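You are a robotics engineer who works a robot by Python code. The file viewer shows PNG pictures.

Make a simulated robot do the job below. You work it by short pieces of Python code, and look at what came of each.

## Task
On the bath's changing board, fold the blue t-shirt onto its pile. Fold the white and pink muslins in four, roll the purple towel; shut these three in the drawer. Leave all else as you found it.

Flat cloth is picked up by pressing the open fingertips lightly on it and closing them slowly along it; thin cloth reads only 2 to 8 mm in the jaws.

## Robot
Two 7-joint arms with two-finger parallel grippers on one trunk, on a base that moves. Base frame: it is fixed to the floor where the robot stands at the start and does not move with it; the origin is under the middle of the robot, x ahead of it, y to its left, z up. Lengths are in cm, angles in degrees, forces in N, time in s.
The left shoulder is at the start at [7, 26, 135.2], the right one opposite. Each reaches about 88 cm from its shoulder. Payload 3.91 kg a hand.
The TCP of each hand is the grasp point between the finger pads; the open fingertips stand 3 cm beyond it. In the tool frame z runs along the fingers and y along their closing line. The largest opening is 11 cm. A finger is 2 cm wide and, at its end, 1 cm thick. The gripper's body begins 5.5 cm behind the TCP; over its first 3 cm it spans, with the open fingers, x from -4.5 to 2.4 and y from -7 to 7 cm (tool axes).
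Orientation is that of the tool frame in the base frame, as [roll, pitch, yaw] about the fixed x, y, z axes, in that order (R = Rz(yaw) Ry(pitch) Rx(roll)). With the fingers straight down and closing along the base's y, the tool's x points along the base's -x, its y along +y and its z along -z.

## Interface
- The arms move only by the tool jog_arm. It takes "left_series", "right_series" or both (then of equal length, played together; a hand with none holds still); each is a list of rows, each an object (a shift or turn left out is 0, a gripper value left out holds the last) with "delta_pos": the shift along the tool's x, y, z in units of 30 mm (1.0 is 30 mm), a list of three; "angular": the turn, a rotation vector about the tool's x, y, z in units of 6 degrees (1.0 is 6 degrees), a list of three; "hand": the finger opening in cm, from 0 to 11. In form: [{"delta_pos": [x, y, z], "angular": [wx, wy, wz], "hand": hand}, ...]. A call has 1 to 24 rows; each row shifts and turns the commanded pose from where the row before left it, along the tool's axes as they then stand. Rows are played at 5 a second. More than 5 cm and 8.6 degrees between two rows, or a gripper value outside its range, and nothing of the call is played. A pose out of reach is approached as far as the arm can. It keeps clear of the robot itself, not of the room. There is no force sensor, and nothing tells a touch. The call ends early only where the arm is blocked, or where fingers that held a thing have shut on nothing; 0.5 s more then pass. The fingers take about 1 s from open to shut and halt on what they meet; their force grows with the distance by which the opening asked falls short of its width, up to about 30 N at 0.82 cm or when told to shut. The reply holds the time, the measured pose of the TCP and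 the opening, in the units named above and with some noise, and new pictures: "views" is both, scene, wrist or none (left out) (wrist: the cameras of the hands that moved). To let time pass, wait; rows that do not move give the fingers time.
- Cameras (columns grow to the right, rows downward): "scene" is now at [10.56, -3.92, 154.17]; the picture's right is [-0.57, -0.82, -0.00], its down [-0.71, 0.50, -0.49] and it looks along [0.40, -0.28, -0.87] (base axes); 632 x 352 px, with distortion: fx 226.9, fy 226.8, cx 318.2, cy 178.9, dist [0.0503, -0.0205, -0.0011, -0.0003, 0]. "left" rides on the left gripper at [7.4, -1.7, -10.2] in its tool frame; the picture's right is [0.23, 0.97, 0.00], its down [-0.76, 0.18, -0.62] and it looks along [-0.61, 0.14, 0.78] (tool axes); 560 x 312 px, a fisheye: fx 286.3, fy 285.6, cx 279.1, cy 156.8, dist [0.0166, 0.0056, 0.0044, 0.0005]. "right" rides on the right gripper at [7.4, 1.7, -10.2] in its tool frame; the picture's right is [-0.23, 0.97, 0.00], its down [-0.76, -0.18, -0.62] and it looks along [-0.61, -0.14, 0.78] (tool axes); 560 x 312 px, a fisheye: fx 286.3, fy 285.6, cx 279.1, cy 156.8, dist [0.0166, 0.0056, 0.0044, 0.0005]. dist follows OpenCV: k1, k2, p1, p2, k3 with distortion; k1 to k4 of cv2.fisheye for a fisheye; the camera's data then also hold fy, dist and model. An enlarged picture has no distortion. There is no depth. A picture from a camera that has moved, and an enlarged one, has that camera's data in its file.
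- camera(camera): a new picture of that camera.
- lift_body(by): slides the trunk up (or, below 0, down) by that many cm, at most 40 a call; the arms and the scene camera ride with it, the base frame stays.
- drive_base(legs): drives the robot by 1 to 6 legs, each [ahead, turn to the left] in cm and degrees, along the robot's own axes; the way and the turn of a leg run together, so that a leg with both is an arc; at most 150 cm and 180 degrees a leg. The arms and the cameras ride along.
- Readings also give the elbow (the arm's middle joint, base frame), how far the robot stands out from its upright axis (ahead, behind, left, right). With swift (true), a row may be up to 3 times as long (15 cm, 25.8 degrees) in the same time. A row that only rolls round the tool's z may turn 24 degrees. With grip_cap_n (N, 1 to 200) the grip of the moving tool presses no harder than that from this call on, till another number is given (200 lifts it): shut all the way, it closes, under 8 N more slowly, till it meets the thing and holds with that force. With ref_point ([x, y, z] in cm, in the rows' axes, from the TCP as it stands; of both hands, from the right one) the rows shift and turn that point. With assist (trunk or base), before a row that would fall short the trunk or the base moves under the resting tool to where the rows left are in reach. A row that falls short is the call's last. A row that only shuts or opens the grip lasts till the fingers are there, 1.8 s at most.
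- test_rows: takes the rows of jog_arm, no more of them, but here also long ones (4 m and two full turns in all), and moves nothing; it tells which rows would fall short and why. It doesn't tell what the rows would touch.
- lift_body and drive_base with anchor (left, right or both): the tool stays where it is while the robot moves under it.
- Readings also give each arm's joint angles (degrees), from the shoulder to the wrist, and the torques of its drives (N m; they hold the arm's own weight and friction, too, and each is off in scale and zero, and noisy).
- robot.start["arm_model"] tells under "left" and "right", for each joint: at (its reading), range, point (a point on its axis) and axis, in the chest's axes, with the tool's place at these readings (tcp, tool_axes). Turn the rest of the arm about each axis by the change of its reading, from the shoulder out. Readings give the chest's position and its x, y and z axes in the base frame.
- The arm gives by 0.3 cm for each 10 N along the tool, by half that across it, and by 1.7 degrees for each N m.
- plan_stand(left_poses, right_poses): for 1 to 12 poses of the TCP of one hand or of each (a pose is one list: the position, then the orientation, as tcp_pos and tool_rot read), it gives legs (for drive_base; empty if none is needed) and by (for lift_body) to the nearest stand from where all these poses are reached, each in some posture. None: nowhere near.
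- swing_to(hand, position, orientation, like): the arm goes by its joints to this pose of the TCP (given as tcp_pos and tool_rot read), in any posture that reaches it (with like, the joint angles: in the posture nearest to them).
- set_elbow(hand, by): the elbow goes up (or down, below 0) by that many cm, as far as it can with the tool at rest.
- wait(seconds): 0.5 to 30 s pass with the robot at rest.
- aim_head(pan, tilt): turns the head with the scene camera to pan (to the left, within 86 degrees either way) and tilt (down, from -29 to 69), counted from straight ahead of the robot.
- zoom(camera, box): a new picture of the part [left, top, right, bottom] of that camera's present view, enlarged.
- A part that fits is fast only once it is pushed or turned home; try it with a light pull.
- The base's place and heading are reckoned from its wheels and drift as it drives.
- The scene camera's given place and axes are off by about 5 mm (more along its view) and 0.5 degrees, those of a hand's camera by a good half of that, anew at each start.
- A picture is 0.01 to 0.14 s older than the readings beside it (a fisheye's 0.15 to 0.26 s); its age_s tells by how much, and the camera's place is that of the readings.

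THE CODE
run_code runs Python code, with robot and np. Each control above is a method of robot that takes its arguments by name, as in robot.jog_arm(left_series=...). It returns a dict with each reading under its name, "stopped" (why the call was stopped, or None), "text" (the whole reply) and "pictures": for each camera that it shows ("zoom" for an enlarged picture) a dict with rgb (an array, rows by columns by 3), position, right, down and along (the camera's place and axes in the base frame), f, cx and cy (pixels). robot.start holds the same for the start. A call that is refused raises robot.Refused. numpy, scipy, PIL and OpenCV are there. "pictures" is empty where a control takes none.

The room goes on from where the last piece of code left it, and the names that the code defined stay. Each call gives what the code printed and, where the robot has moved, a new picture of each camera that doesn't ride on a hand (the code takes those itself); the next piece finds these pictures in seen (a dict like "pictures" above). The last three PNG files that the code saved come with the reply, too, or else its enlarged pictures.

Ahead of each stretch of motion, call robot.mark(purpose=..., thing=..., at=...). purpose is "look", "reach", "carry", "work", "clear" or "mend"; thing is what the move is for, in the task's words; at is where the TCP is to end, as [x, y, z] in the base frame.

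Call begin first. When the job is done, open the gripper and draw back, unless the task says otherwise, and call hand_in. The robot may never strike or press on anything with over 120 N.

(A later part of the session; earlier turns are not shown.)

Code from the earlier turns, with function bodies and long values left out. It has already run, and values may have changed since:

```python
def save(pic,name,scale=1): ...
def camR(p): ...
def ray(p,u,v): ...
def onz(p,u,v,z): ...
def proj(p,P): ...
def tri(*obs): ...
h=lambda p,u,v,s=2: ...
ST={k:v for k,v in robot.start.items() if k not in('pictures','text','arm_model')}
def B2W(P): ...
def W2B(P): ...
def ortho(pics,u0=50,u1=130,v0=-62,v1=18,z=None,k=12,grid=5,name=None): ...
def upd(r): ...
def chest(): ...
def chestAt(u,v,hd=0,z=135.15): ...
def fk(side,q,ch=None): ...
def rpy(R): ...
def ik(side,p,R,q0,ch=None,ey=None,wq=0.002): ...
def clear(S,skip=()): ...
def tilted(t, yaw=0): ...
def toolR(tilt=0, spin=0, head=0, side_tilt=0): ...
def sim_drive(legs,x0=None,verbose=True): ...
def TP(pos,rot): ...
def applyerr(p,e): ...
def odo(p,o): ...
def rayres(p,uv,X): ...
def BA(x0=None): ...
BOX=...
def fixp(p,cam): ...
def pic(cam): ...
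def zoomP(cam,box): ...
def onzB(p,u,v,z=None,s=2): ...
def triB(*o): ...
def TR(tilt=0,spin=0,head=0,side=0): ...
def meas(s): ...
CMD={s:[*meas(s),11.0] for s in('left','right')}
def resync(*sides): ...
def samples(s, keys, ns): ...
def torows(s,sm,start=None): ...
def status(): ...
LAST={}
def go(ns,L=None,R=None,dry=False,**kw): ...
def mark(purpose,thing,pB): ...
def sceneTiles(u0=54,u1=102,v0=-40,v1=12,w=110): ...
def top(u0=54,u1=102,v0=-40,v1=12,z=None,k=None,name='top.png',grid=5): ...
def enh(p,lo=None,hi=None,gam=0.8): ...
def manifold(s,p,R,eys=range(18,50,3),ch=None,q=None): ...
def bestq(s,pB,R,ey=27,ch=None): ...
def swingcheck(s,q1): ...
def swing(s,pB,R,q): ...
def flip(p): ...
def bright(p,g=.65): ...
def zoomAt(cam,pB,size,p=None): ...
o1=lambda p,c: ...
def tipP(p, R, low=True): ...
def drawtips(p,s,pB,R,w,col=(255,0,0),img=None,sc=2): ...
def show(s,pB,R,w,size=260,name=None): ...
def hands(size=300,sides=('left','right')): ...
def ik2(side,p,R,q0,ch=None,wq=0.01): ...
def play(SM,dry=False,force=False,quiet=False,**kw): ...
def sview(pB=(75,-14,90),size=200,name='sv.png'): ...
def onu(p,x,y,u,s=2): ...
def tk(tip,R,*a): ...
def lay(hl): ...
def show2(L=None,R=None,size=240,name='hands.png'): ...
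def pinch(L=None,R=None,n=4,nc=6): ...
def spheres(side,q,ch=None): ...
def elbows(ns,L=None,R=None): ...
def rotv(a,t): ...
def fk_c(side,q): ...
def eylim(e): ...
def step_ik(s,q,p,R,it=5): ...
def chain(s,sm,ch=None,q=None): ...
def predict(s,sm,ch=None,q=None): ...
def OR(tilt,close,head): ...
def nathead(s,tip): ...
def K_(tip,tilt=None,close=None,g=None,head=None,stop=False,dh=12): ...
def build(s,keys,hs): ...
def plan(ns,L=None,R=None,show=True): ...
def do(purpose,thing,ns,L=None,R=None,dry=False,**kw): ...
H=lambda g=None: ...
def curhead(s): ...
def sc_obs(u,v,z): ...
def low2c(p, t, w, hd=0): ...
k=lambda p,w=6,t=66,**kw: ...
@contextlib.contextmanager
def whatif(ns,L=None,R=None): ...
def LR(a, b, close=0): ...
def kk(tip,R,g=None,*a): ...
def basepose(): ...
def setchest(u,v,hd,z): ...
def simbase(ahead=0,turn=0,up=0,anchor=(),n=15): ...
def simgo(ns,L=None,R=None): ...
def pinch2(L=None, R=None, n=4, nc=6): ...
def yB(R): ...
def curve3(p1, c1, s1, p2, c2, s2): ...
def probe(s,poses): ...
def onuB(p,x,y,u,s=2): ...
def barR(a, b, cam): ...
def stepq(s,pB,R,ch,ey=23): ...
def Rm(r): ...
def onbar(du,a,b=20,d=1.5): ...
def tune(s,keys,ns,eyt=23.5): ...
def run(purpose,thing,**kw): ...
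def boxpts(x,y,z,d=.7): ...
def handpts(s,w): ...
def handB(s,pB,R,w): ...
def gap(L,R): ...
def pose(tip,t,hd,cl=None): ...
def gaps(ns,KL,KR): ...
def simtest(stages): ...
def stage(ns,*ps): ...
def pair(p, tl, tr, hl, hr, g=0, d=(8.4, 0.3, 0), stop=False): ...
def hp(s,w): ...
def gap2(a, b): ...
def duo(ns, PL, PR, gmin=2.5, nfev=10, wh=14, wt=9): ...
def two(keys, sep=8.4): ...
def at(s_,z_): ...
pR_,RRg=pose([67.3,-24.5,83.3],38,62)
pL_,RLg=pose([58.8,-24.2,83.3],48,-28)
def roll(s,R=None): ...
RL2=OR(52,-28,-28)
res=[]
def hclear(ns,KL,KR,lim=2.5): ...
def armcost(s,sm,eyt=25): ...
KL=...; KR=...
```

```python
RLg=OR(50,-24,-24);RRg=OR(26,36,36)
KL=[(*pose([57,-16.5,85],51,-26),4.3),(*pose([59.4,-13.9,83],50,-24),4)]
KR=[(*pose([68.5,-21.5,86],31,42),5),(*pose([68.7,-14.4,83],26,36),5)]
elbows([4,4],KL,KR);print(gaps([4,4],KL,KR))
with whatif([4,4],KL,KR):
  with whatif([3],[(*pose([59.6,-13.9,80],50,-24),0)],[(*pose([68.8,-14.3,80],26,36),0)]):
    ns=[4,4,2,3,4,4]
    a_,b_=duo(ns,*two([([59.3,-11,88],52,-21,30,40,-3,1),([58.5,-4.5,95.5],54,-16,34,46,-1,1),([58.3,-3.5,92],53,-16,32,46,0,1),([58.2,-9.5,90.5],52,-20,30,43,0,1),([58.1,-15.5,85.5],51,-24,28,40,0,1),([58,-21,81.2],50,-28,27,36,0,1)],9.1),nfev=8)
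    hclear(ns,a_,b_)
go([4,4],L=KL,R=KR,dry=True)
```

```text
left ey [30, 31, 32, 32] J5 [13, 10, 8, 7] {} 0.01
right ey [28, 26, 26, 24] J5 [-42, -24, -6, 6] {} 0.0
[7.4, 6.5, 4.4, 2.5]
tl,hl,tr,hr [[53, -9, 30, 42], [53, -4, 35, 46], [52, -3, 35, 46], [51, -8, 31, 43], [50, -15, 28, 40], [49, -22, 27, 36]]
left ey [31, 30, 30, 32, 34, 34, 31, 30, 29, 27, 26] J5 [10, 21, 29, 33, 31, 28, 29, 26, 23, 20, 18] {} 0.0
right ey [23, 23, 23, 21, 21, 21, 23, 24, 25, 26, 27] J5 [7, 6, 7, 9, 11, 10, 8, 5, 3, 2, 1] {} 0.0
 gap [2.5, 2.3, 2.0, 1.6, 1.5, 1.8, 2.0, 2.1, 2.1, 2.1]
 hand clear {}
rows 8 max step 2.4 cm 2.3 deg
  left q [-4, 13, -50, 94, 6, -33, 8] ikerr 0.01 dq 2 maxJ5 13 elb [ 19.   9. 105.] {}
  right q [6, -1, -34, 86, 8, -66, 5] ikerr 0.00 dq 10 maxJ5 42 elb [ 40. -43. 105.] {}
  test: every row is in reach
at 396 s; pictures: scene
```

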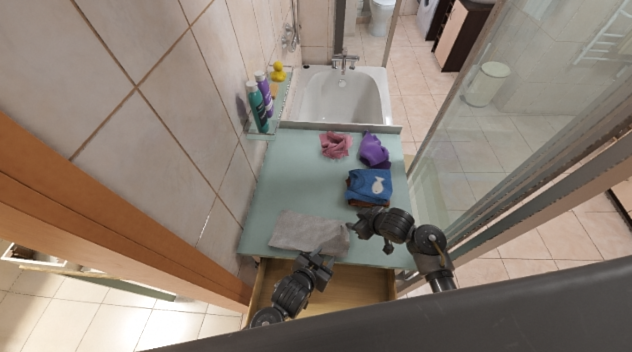

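```python
RRg=OR(30,14,14);gR=tipP([69.3,-14.5,79.62],RRg)
def closeK(w,p=None,sh=None):
    # closing keys in steps of about 0.7 cm, the last one from over 1.2 cm
    n=max(1,int(round((w-1.5)/.7)));return [n,1,2],[(None if sh is None else p+sh*(w-1.5)/w,None,1.5),(None if sh is None else p+sh,None,0),(None,None,0)]
nc,kc=closeK(5.5)
KL=[(*pose([53.5,-15,85.5],54,-18),4.2),(*pose([52.5,-13.5,85],55,-12),4)]+[(None,None,4)]*5
KR=[(*pose([68.8,-21,86],32,31),5.2),(*pose([69.3,-14.7,83],30,14),5.5),(gR,RRg,5.5,'s'),(None,None,5.5)]+kc
ns=[4,4,3,1]+nc;elbows(ns,KL,KR);print(gaps(ns,KL,KR))
mark('reach','white muslin',gR)
go(ns,L=KL,R=KR)
hands(300);top(52,78,-34,6)
```

```text
left ey [30, 32, 32, 31, 31, 31, 31, 31, 31, 31, 31] J5 [15, 20, 24, 27, 27, 27, 27, 27, 27, 27, 27] {} 0.0
right ey [28, 26, 25, 21, 20, 20, 20, 20, 20, 20, 20] J5 [-38, -2, 26, 42, 40, 36, 36, 36, 36, 36, 36] {} 0.01
[7.9, 8.1, 4.0, 2.8, 1.0, 0.7, 0.7, 0.7, 0.7, 0.7]
rows 21 max step 2.5 cm 5.6 deg
  left q [-17, 12, -52, 101, 27, -24, -2] ikerr 0.00 dq 2 maxJ5 28 elb [ 10.   6. 106.] {}
  right q [7, -6, -42, 73, 36, -54, 9] ikerr 0.01 dq 19 maxJ5 43 elb [ 39. -39. 106.] {}
  test: every row is in reach
L [ 50.05 -13.    87.52] err [-0.05 -0.02  0.06] 0.1 w 4.16 q [-18, 11, -52, 101, 27, -24, -3] elb [ 10.   6. 106.] {}
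R [ 67.84 -14.78  83.24] err [-0.01  0.08  0.57] 0.8 w 0.64 q [7, -7, -41, 74, 37, -54, 7] elb [ 39. -39. 106.] {}
  t 405.6 chest [ 20.25 -23.49 142.76]
at 406 s; pictures: scene, hands.png, top.png
```

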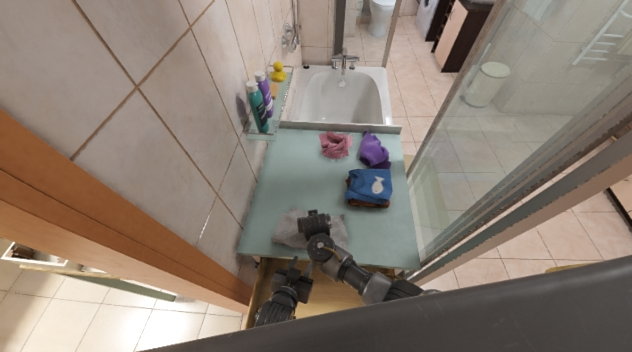

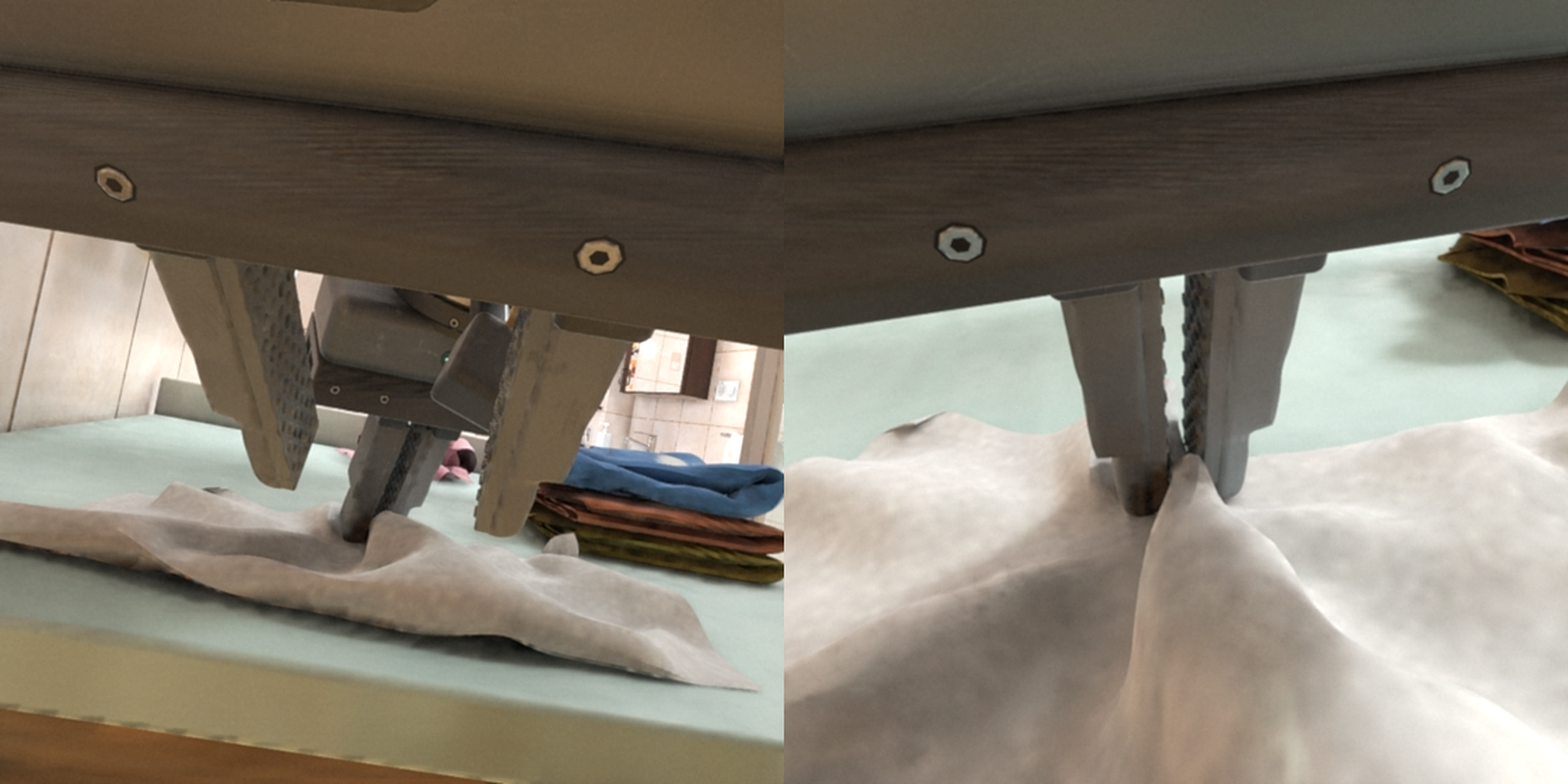

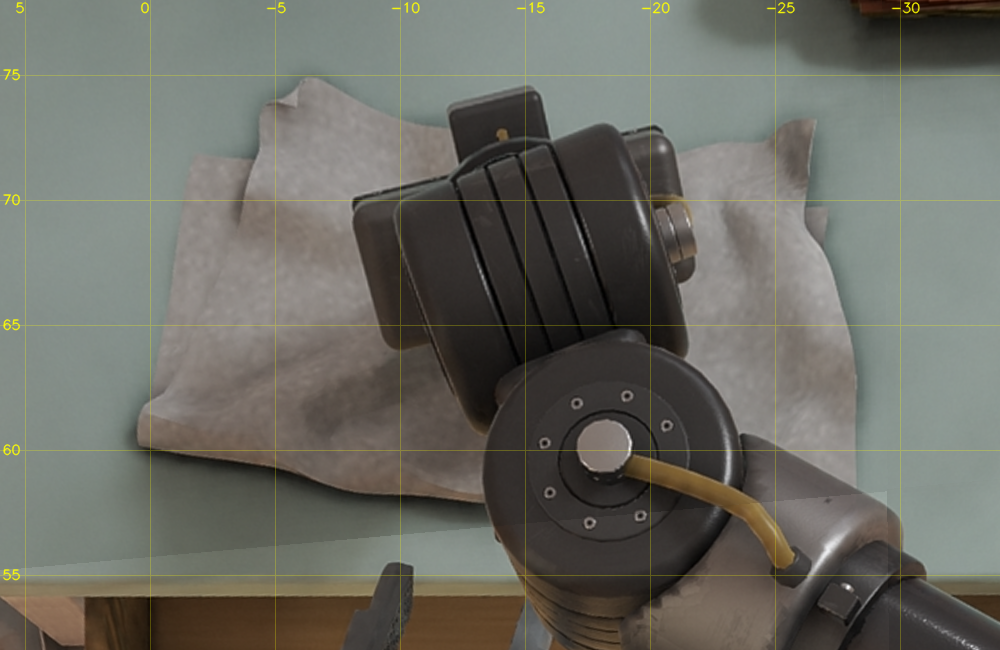

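```python
_go=go
def go(ns,L=None,R=None,dry=False,gmin=1.2,**kw):
    a=samples('left',L,ns) if L else [tuple(CMD['left'])]*sum(ns);b=samples('right',R,ns) if R else [tuple(CMD['right'])]*sum(ns)
    g=np.array([gap2(x,y) for x,y in zip(a,b)])
    if g[1:].min()<gmin:
        print('hand gap',g.round(1).tolist())
        if not dry: raise RuntimeError('hands too close')
    return _go(ns,L=L,R=R,dry=dry,**kw)
RLg=OR(52,-12,-12)
KL=[(*pose([53,-13.3,84.3],54,-12),4),(*pose([59.7,-13.8,82.6],52,-12),4)]
KR=[(*pose([69.3,-14.5,80.5],28,34),0),(*pose([69.4,-14.5,80.6],26,41),0)]
mark('reach','white muslin',KL[-1][0])
elbows([4,4],KL,KR);print(gaps([4,4],KL,KR));go([4,4],L=KL,R=KR,gmin=1.0)
gL=tipP([60.0,-13.85,79.8],RLg);show2((gL,RLg,4),None,240);top(52,78,-34,6)
```

```text
left ey [31, 31, 30, 28] J5 [27, 26, 25, 22] {} 0.0
right ey [20, 20, 20, 20] J5 [32, 20, 12, 8] {} 0.01
[1.6, 4.0, 3.7, 2.8]
rows 8 max step 2.3 cm 6.0 deg
  left q [-8, 6, -49, 90, 21, -29, 2] ikerr 0.00 dq 3 maxJ5 27 elb [ 17.   4. 105.] {}
  right q [4, -8, -22, 79, 7, -60, -11] ikerr 0.01 dq 6 maxJ5 32 elb [ 38. -39. 106.] {}
  test: every row is in reach
L [ 57.41 -13.35  85.16] err [ 0.02 -0.05  0.  ] 0.2 w 4.16 q [-8, 6, -50, 91, 22, -29, 2] elb [ 17.   5. 105.] {}
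R [ 68.45 -15.35  83.71] err [0.04 0.01 0.02] 0.1 w 0.28 q [6, -3, -28, 80, 2, -61, 0] elb [ 39. -41. 106.] {}
  t 408.2 chest [ 20.42 -23.45 142.67]
at 408 s; pictures: scene, hands.png, top.png
```

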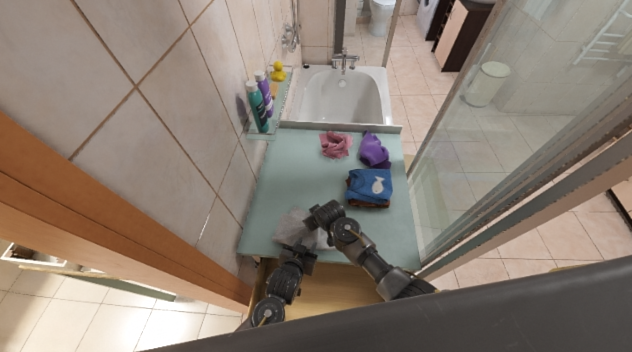

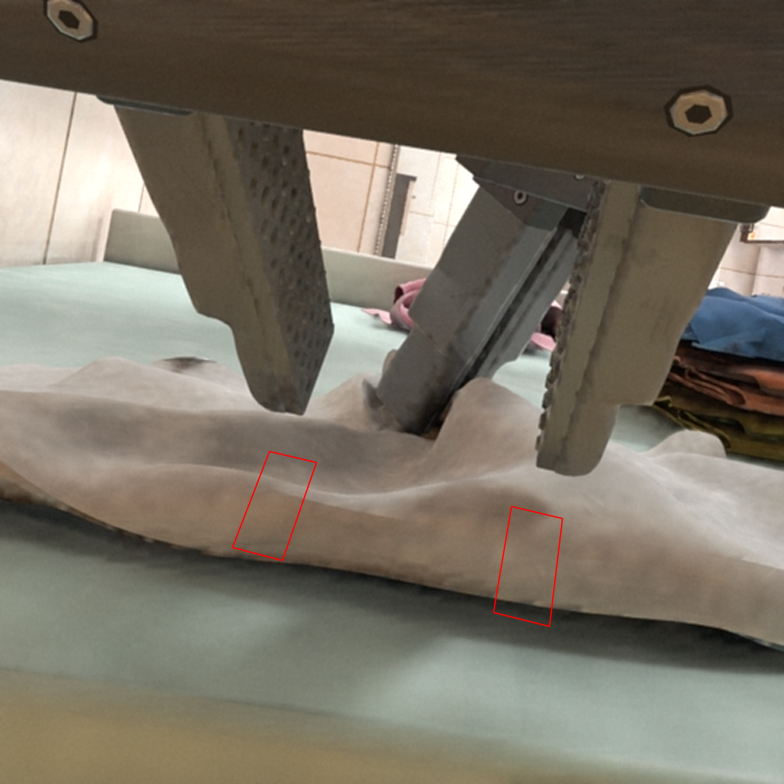

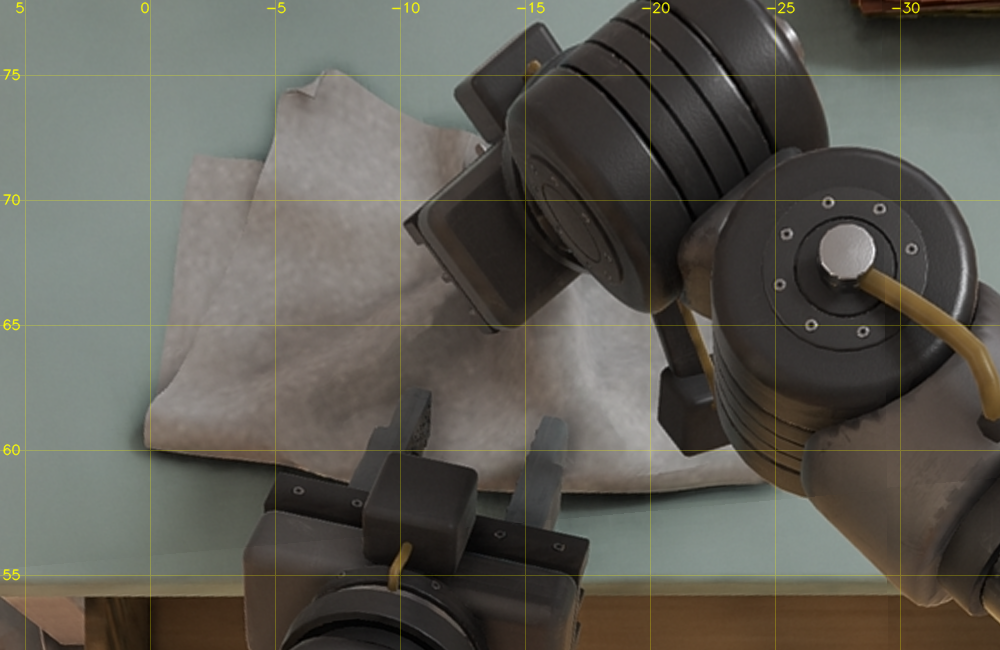

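```python
RLg=OR(54,-12,-12);gL=tipP([60.7,-13.9,79.8],RLg)
nc,kc=closeK(4.2);ns=[3,1]+nc
KL=[(gL,RLg,4.2,'s'),(None,None,4.2)]+kc
KR=[(*pose([69.6,-14.5,80.6],25,42),0,'s')]+[(None,None,0)]*4
print(gaps(ns,KL,KR));mark('reach','white muslin',gL);go(ns,L=KL,R=KR,quiet=True)
hands(300)
ns=[4,4]
a_,b_=duo(ns,*two([([60,-11,88],54,-12,28,42,-3,1),([59,-4.5,95.5],55,-8,33,46,-1,1)],9.3),nfev=8)
```

```text
[3.0, 3.0, 3.0, 3.0, 3.0]
L [ 58.43 -13.4   82.7 ] err [ 0.1  -0.01  0.41] 1.0 w 0.76 q [-6, 5, -49, 82, 20, -20, 5] elb [ 18.   4. 105.] {}
R [ 68.64 -15.36  83.75] err [-0.02 -0.01  0.05] 0.3 w 0.28 q [7, -4, -26, 80, 0, -62, -1] elb [ 40. -41. 106.] {}
  t 416.2 chest [ 20.33 -23.47 142.67]
tl,hl,tr,hr [[53, -6, 29, 42], [54, -1, 35, 45]]
left ey [27, 28, 29, 31] J5 [22, 27, 32, 35] {} 0.0
right ey [22, 22, 22, 21] J5 [1, 3, 7, 11] {} 0.0
 gap [2.6, 2.2, 2.0, 1.9]
at 416 s; pictures: scene, hands.png
```

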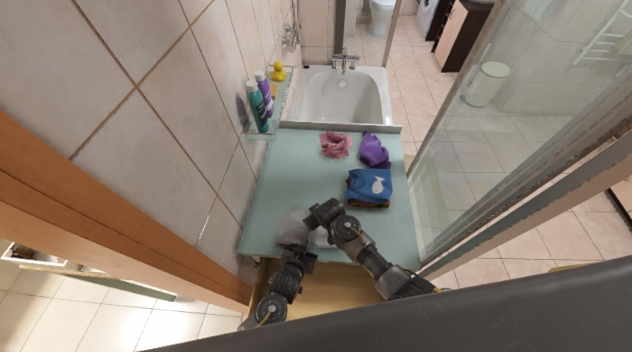

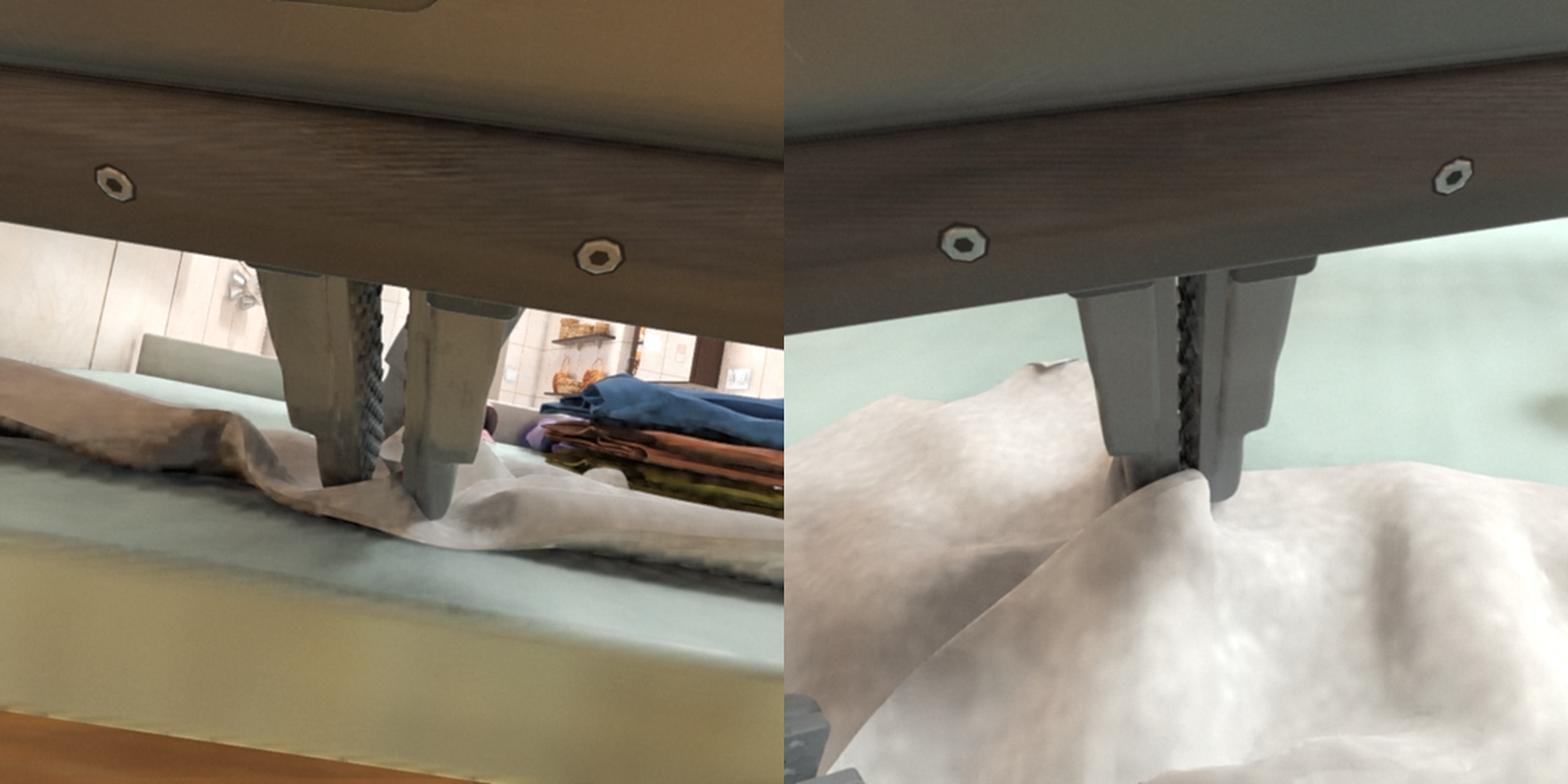

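```python
run('work','white muslin',gmin=1.2)
_=sview((63,-6,86),130)
a_=flip(zoomP('left',[0,0,560,312]));b_=flip(zoomP('right',[0,0,560,312]))
save(np.hstack([bright(a_,.9),bright(b_,.9)]),'hands.png',1.4)
```

```text
L [56.59 -4.38 98.05] err [0.02 0.06 0.07] 0.1 w 0.18 q [-12, 11, -45, 120, 36, -46, -10] elb [ 14.   7. 106.] {}
R [67.07 -5.88 98.49] err [0.01 0.   0.02] 0.4 w 0.28 q [13, -5, -44, 96, 12, -75, 3] elb [ 43. -39. 107.] {}
  t 418.3 chest [ 20.41 -23.41 142.76]
at 420 s; pictures: scene, sv.png, hands.png
```

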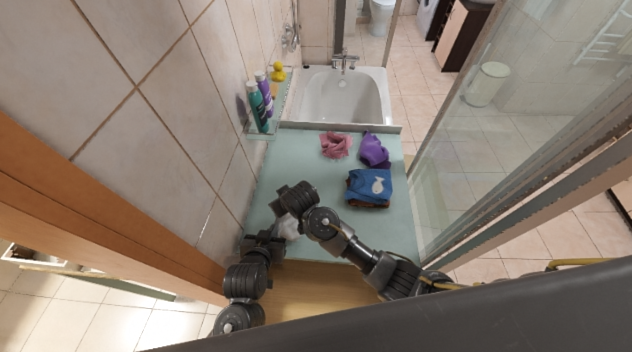

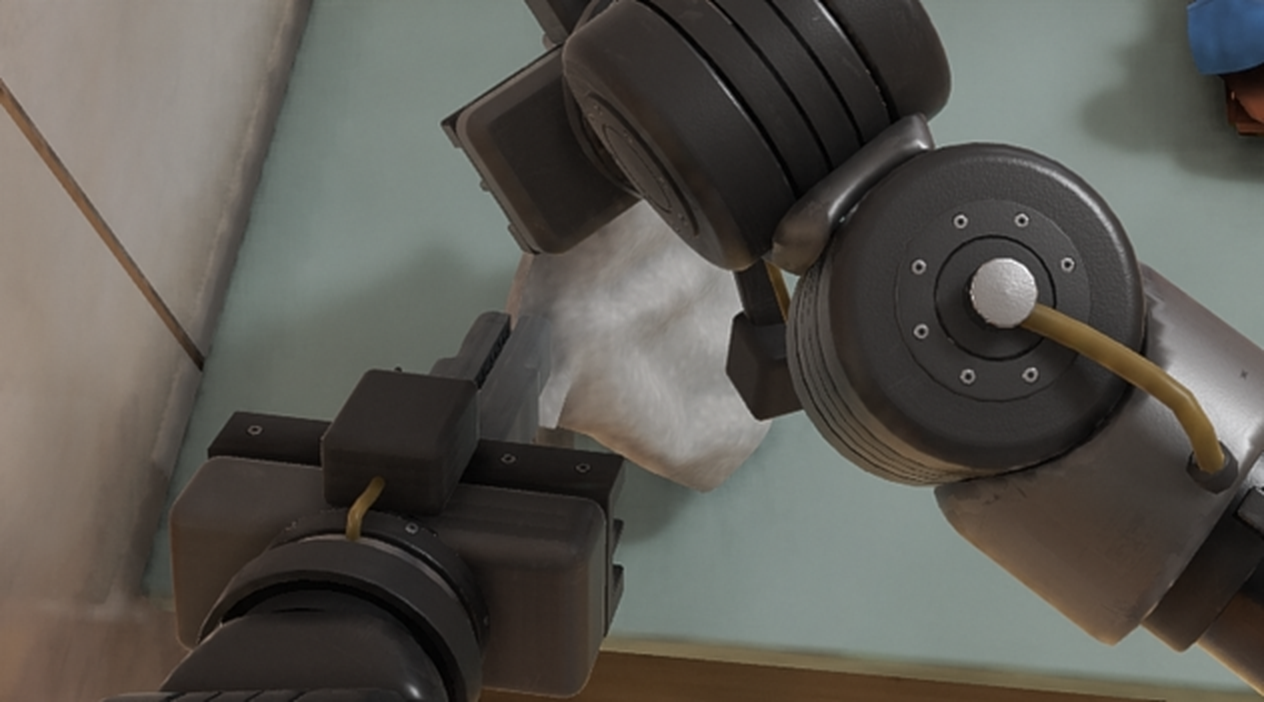

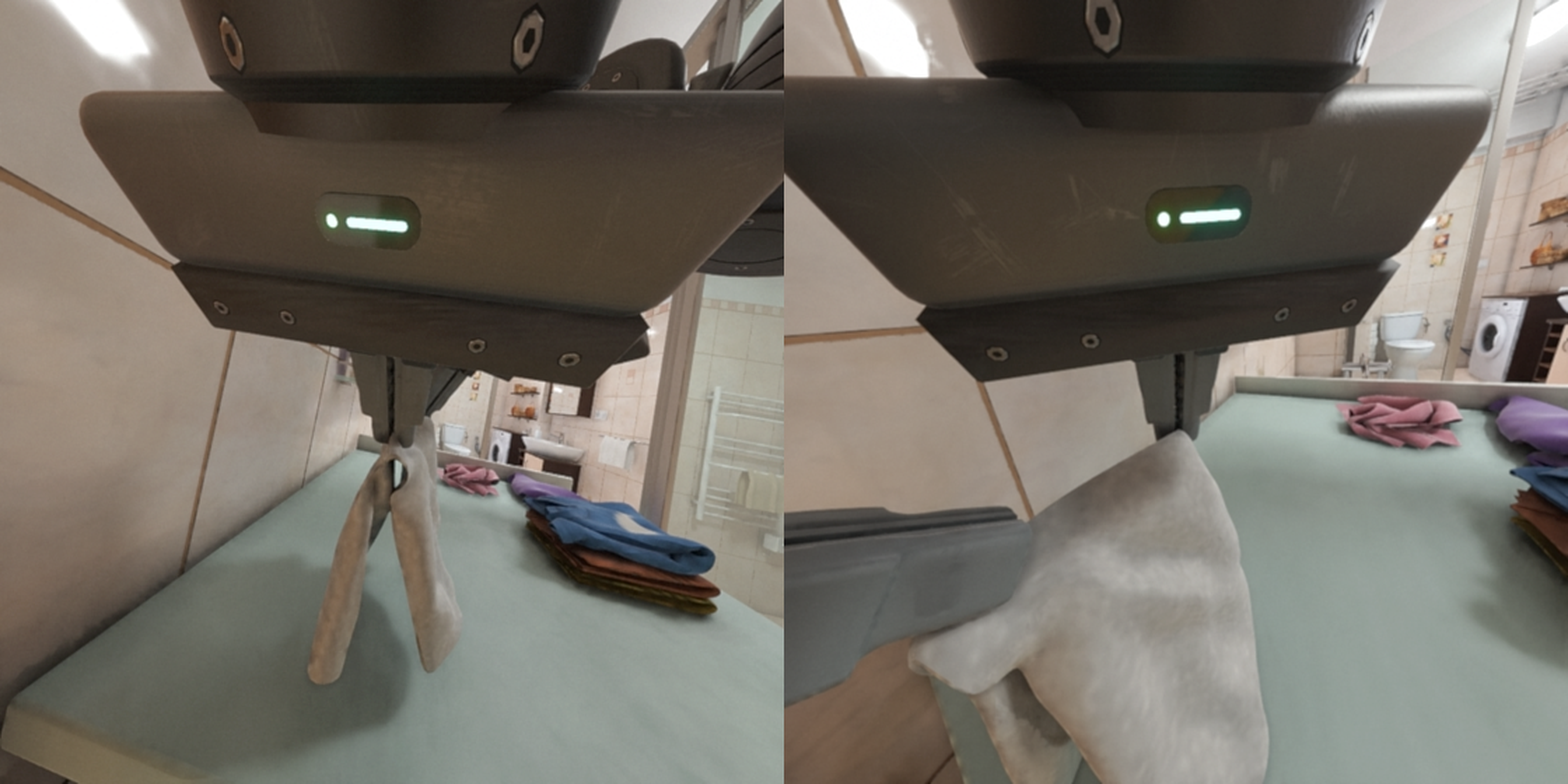

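```python
zl=flip(zoomP('left',[160,0,420,170]));LAST['left']=zl;zr=flip(zoomP('right',[130,0,460,150]));LAST['right']=zr
save(np.hstack([bright(zl,.9),bright(zr,.9)]),'hands.png',1.4)
print(triB((LAST['sv'],707,490),(a_,430,672,1.4)))
print(onuB(a_,322,684,58.5,1.4),onuB(a_,430,672,58.5,1.4))
```

```text
(array([59.41, -9.16, 82.61]), array([0.04, 0.04]))
[58.5 -3.1 81. ] [58.5 -9.  83.5]
at 420 s; pictures: hands.png
```

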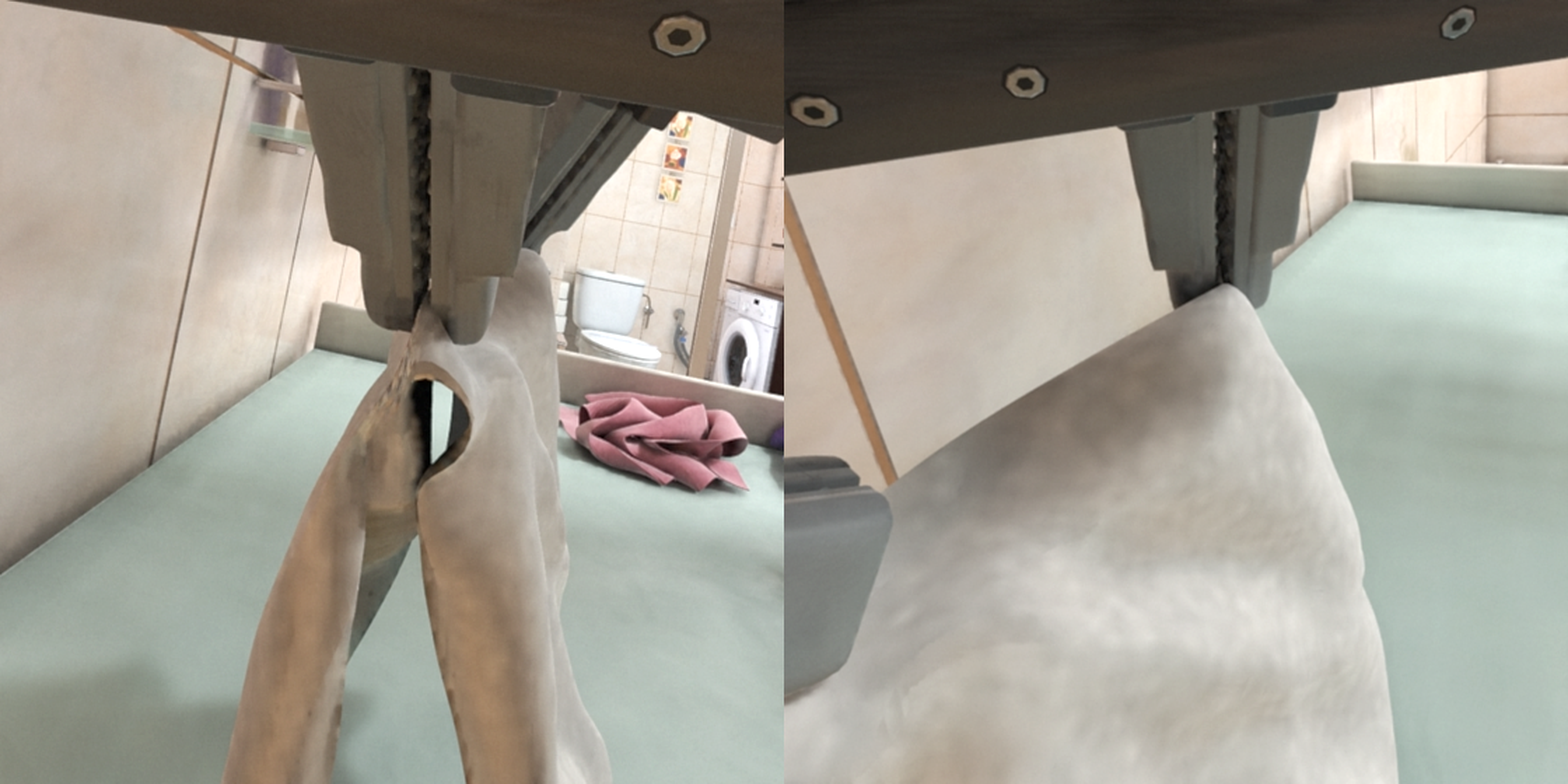

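```python
ns=[5,4,2,3,4,4]
a_,b_=duo(ns,*two([([59,-16,96],54,-14,35,42,-1,1),([58.8,-24.5,95.8],54,-24,36,38,0,1),([58.8,-23,93.8],54,-23,35,38,0,1),([58.8,-18.5,91.5],54,-19,33,40,0,1),([58.8,-12,86.3],54,-13,29,42,0,1),([58.8,-6.3,81.5],54,-8,26,42,0,1)],9.2),nfev=8)
hclear(ns,a_,b_)
```

```text
tl,hl,tr,hr [[53, -11, 37, 42], [54, -22, 35, 37], [54, -22, 32, 39], [53, -16, 32, 40], [53, -9, 29, 43], [54, -4, 28, 44]]
left ey [30, 27, 24, 23, 22, 24, 25, 27, 28, 29, 30] J5 [37, 39, 39, 35, 31, 28, 27, 27, 27, 25, 24] {} 0.0
right ey [22, 24, 23, 21, 20, 21, 25, 26, 25, 23, 21] J5 [12, 8, 0, -8, -26, -19, -11, -5, -1, 1, 2] {} 0.01
 gap [1.7, 1.6, 1.6, 1.8, 2.1, 2.4, 2.4, 2.5, 2.3, 2.1, 2.0]
 hand clear {}
at 420 s; pictures: none, as the robot has not moved
```

```python
run('work','white muslin',gmin=1.2)
top(52,78,-34,6)
a_=flip(zoomP('left',[0,0,560,312]));b_=flip(zoomP('right',[0,0,560,312]))
save(np.hstack([bright(a_,.9)[200:],bright(b_,.9)[200:]]),'hands.png',1.4)
```

```text
L [56.43 -6.11 84.05] err [0.06 0.04 0.06] 0.1 w 0.18 q [-11, 10, -43, 91, 23, -24, 6] elb [ 15.   6. 105.] {}
R [67.01 -7.31 84.61] err [ 0.02 -0.03  0.04] 0.1 w 0.28 q [15, -4, -44, 72, 0, -58, 16] elb [ 44. -39. 107.] {}
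  t 424.9 chest [ 20.42 -23.43 142.7 ]
at 425 s; pictures: scene, top.png, hands.png
```

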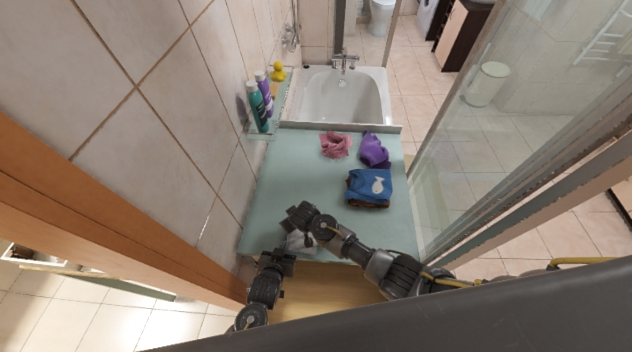

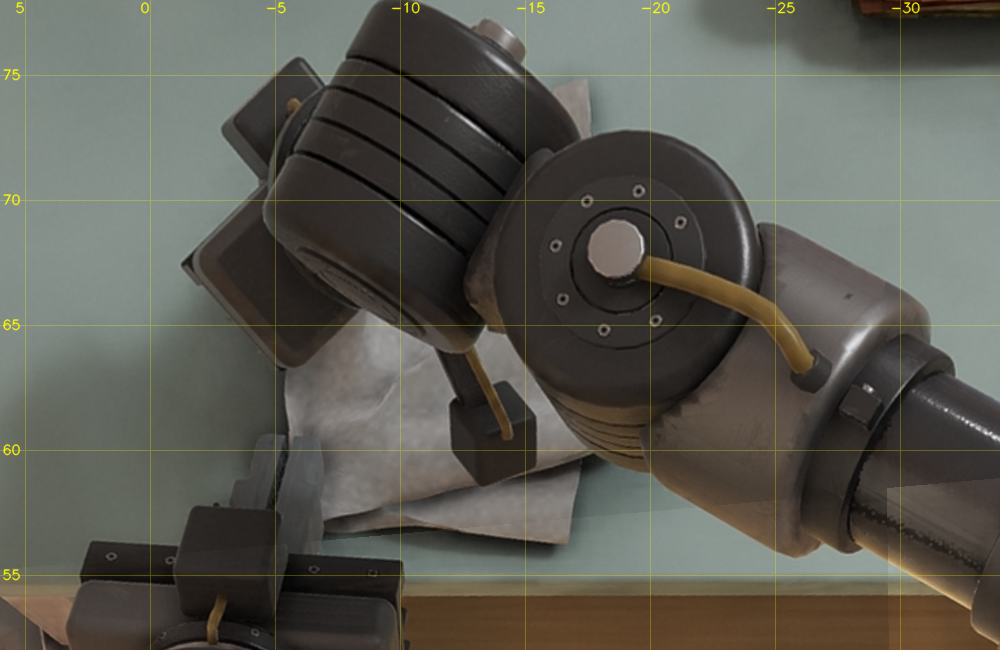

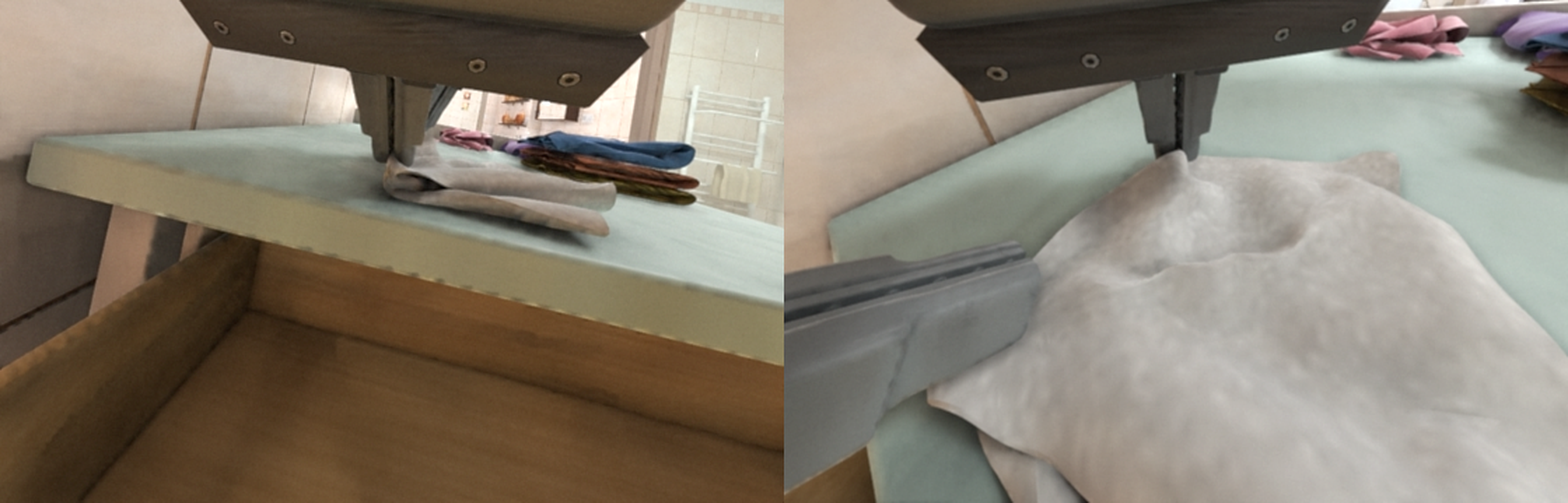

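```python
aL=a_
X=onuB(aL,247,310+280,62,1.4);print('back-left floor corner ray',[ (onzB(aL,247,590,zz,1.4)).round(1) for zz in(67,68,69)],[ (onzB(aL,80,780,zz,1.4)).round(1) for zz in(67,68,69)],[ (onzB(aL,783,738,zz,1.4)).round(1) for zz in(67,68,69)])
KL=[(*pose([58.8,-5.6,81.2],54,-4),0,'s'),(*pose([58.8,-5.2,81.2],54,-4),2.2,'s'),(*pose([53,-2,85.5],54,-4),3)]
KR=[(*pose([68,-5.6,81.1],28,44),0,'s'),(*pose([68,-5.2,81.1],28,44),2.4,'s'),(*pose([66,-12,88],32,42),3)]
KL+=[(*pose([49,0,87],54,-4),3)];KR+=[(*pose([58,-27,90],38,34),3)]
mark('clear','white muslin',KR[-1][0]);elbows([1,3,4,5],KL,KR);go([1,3,4,5],L=KL,R=KR)
top(52,78,-28,6)
hands(300)
```

```text
back-left floor corner ray [array([62.7,  3.2, 67. ]), array([61.6,  2.6, 68. ]), array([60.5,  2. , 69. ])] [array([53.1,  3.2, 67. ]), array([52.6,  2.6, 68. ]), array([52.,  2., 69.])] [array([ 62.4, -34.8,  67. ]), array([ 61.4, -33.2,  68. ]), array([ 60.3, -31.6,  69. ])]
left ey [31, 31, 32, 35, 37, 39, 40] J5 [22, 21, 21, 22, 23, 24, 24] {} 0.01
right ey [21, 20, 21, 25, 30, 38, 42] J5 [1, 1, 1, 2, 5, 24, 40] {} 0.01
rows 13 max step 4.2 cm 2.5 deg
  left q [-25, 24, -41, 113, 24, -26, 6] ikerr 0.01 dq 5 maxJ5 24 elb [  5.  14. 110.] {}
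  right q [-5, 29, -61, 122, 40, -61, 7] ikerr 0.01 dq 11 maxJ5 40 elb [ 36. -62. 108.] {}
  test: every row is in reach
L [46.66  0.23 89.53] err [0.08 0.06 0.04] 0.2 w 3.06 q [-24, 25, -41, 113, 24, -26, 7] elb [  5.  14. 110.] {}
R [ 56.5  -28.07  92.96] err [ 0.03 -0.04  0.04] 0.1 w 2.97 q [-6, 28, -59, 122, 39, -61, 6] elb [ 36. -62. 108.] {}
  t 428.3 chest [ 20.45 -23.43 142.73]
at 428 s; pictures: scene, top.png, hands.png
```

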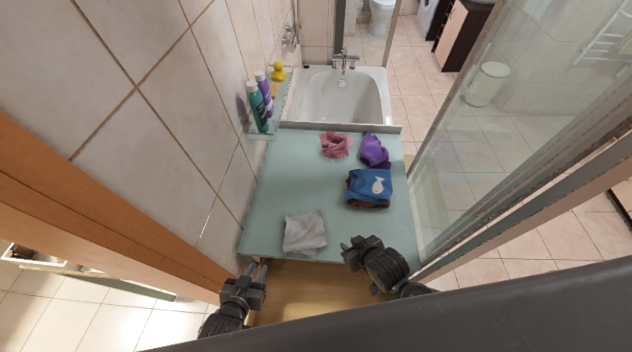

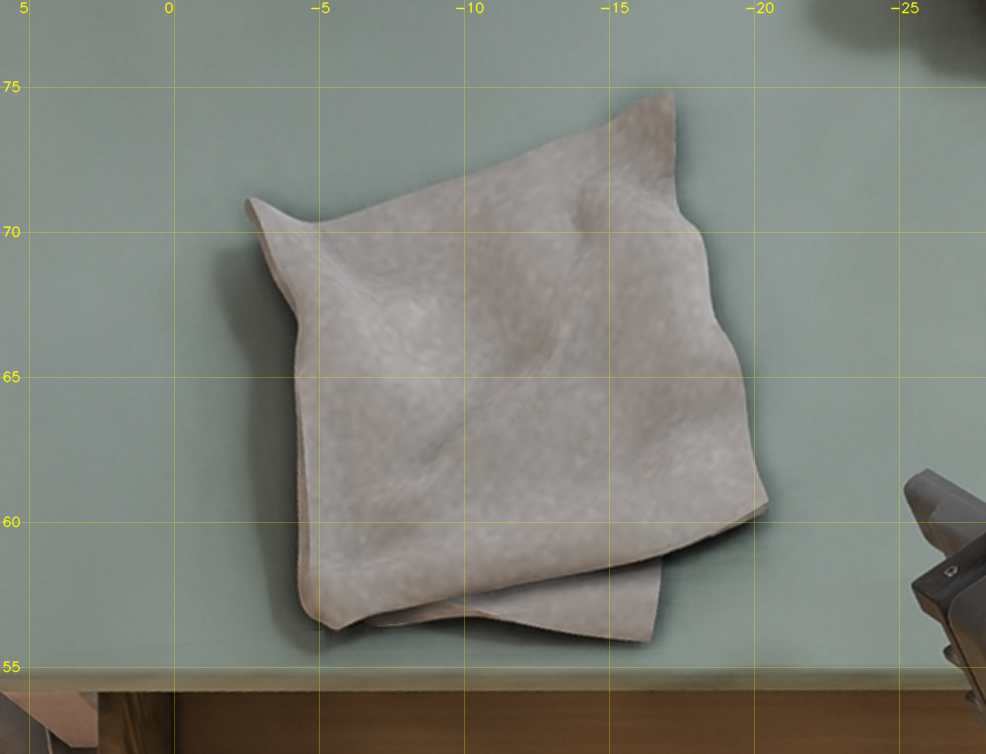

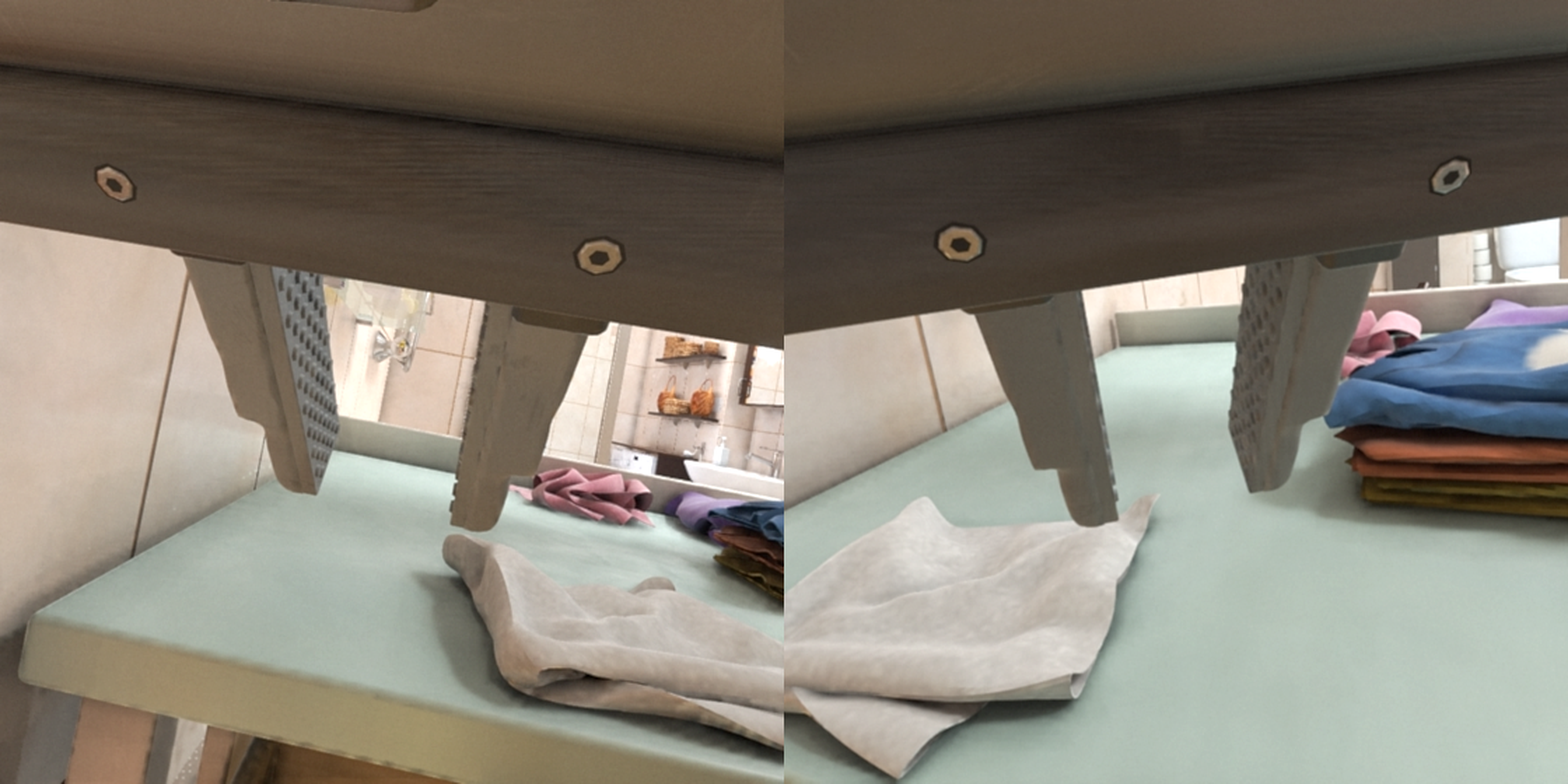

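```python
BOX['dfloor']=([30,-45,64],[62,3.5,68.0])
pL_,RLg=pose([57.2,-5.9,84.6],45,-22);qL,e=bestq('left',pL_,RLg,ey=24);swingcheck('left',qL)
pR_,RRg=pose([56.3,-17.3,83.6],48,24);qR,e=bestq('right',pR_,RRg,ey=23);swingcheck('right',qR)
print(gap((pL_,RLg,3.4),(pR_,RRg,3)))
for s,K,ns in(('left',[(pL_,RLg,3.4)],[5]),('right',[(pR_,RRg,0)],[6])): elbows(ns,K if s=='left' else None,K if s=='right' else None)
```

```text
left q [-18.  -2.  -8. 103. -24. -43.  -9.] elb [ 13.  -1. 106.] {} path [[47.0, 0.0, 90.0], [49.0, -1.0, 89.0], [52.0, -2.0, 89.0], [53.0, -3.0, 88.0], [54.0, -4.0, 88.0], [55.0, -5.0, 87.0]]
right q [-19.  -1. -45.  97.  40. -29.  -9.] elb [ 23. -46. 106.] {} path [[56.0, -28.0, 93.0], [57.0, -26.0, 92.0], [57.0, -23.0, 90.0], [56.0, -21.0, 89.0], [55.0, -20.0, 88.0], [54.0, -18.0, 86.0]]
2.500720067620331
left ey [40, 40, 39] J5 [22, 10, -2] {} 0.0
right ey [39, 34, 29] J5 [43, 50, 53] {} 0.01
at 428 s; pictures: none, as the robot has not moved
```

```python
mark('reach','white muslin',pL_);swing('left',pL_,RLg,qL)
mark('reach','white muslin',pR_);swing('right',pR_,RRg,qR)
gL=tipP([57.9,-6.2,81.3],RLg);gR=tipP([57.4,-15.3,80.0],RRg)
show2((gL,RLg,3.4),(gR,RRg,0),220)
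```

```text
L [55.21 -5.11 87.31] err [-0.03 -0.01 -0.05] 0.2 w 3.06 q [-18, -2, -8, 103, -23, -43, -9] elb [ 12.  -1. 106.] {}
R [ 56.47 -28.07  92.95] err [ 0.   -0.04  0.03] 0.2 w 2.97 q [-6, 28, -59, 122, 39, -61, 6] elb [ 36. -62. 108.] {}
  t 429.9 chest [ 20.4  -23.46 142.75]
L [55.21 -5.12 87.32] err [-0.02 -0.01 -0.04] 0.3 w 3.06 q [-18, -2, -9, 103, -23, -43, -9] elb [ 12.  -1. 106.] {}
R [ 54.24 -18.19  86.26] err [-0.02  0.02 -0.02] 0.1 w 2.97 q [-19, -1, -45, 96, 40, -28, -9] elb [ 23. -46. 106.] {}
  t 431.6 chest [ 20.41 -23.48 142.74]
at 432 s; pictures: scene, hands.png
```

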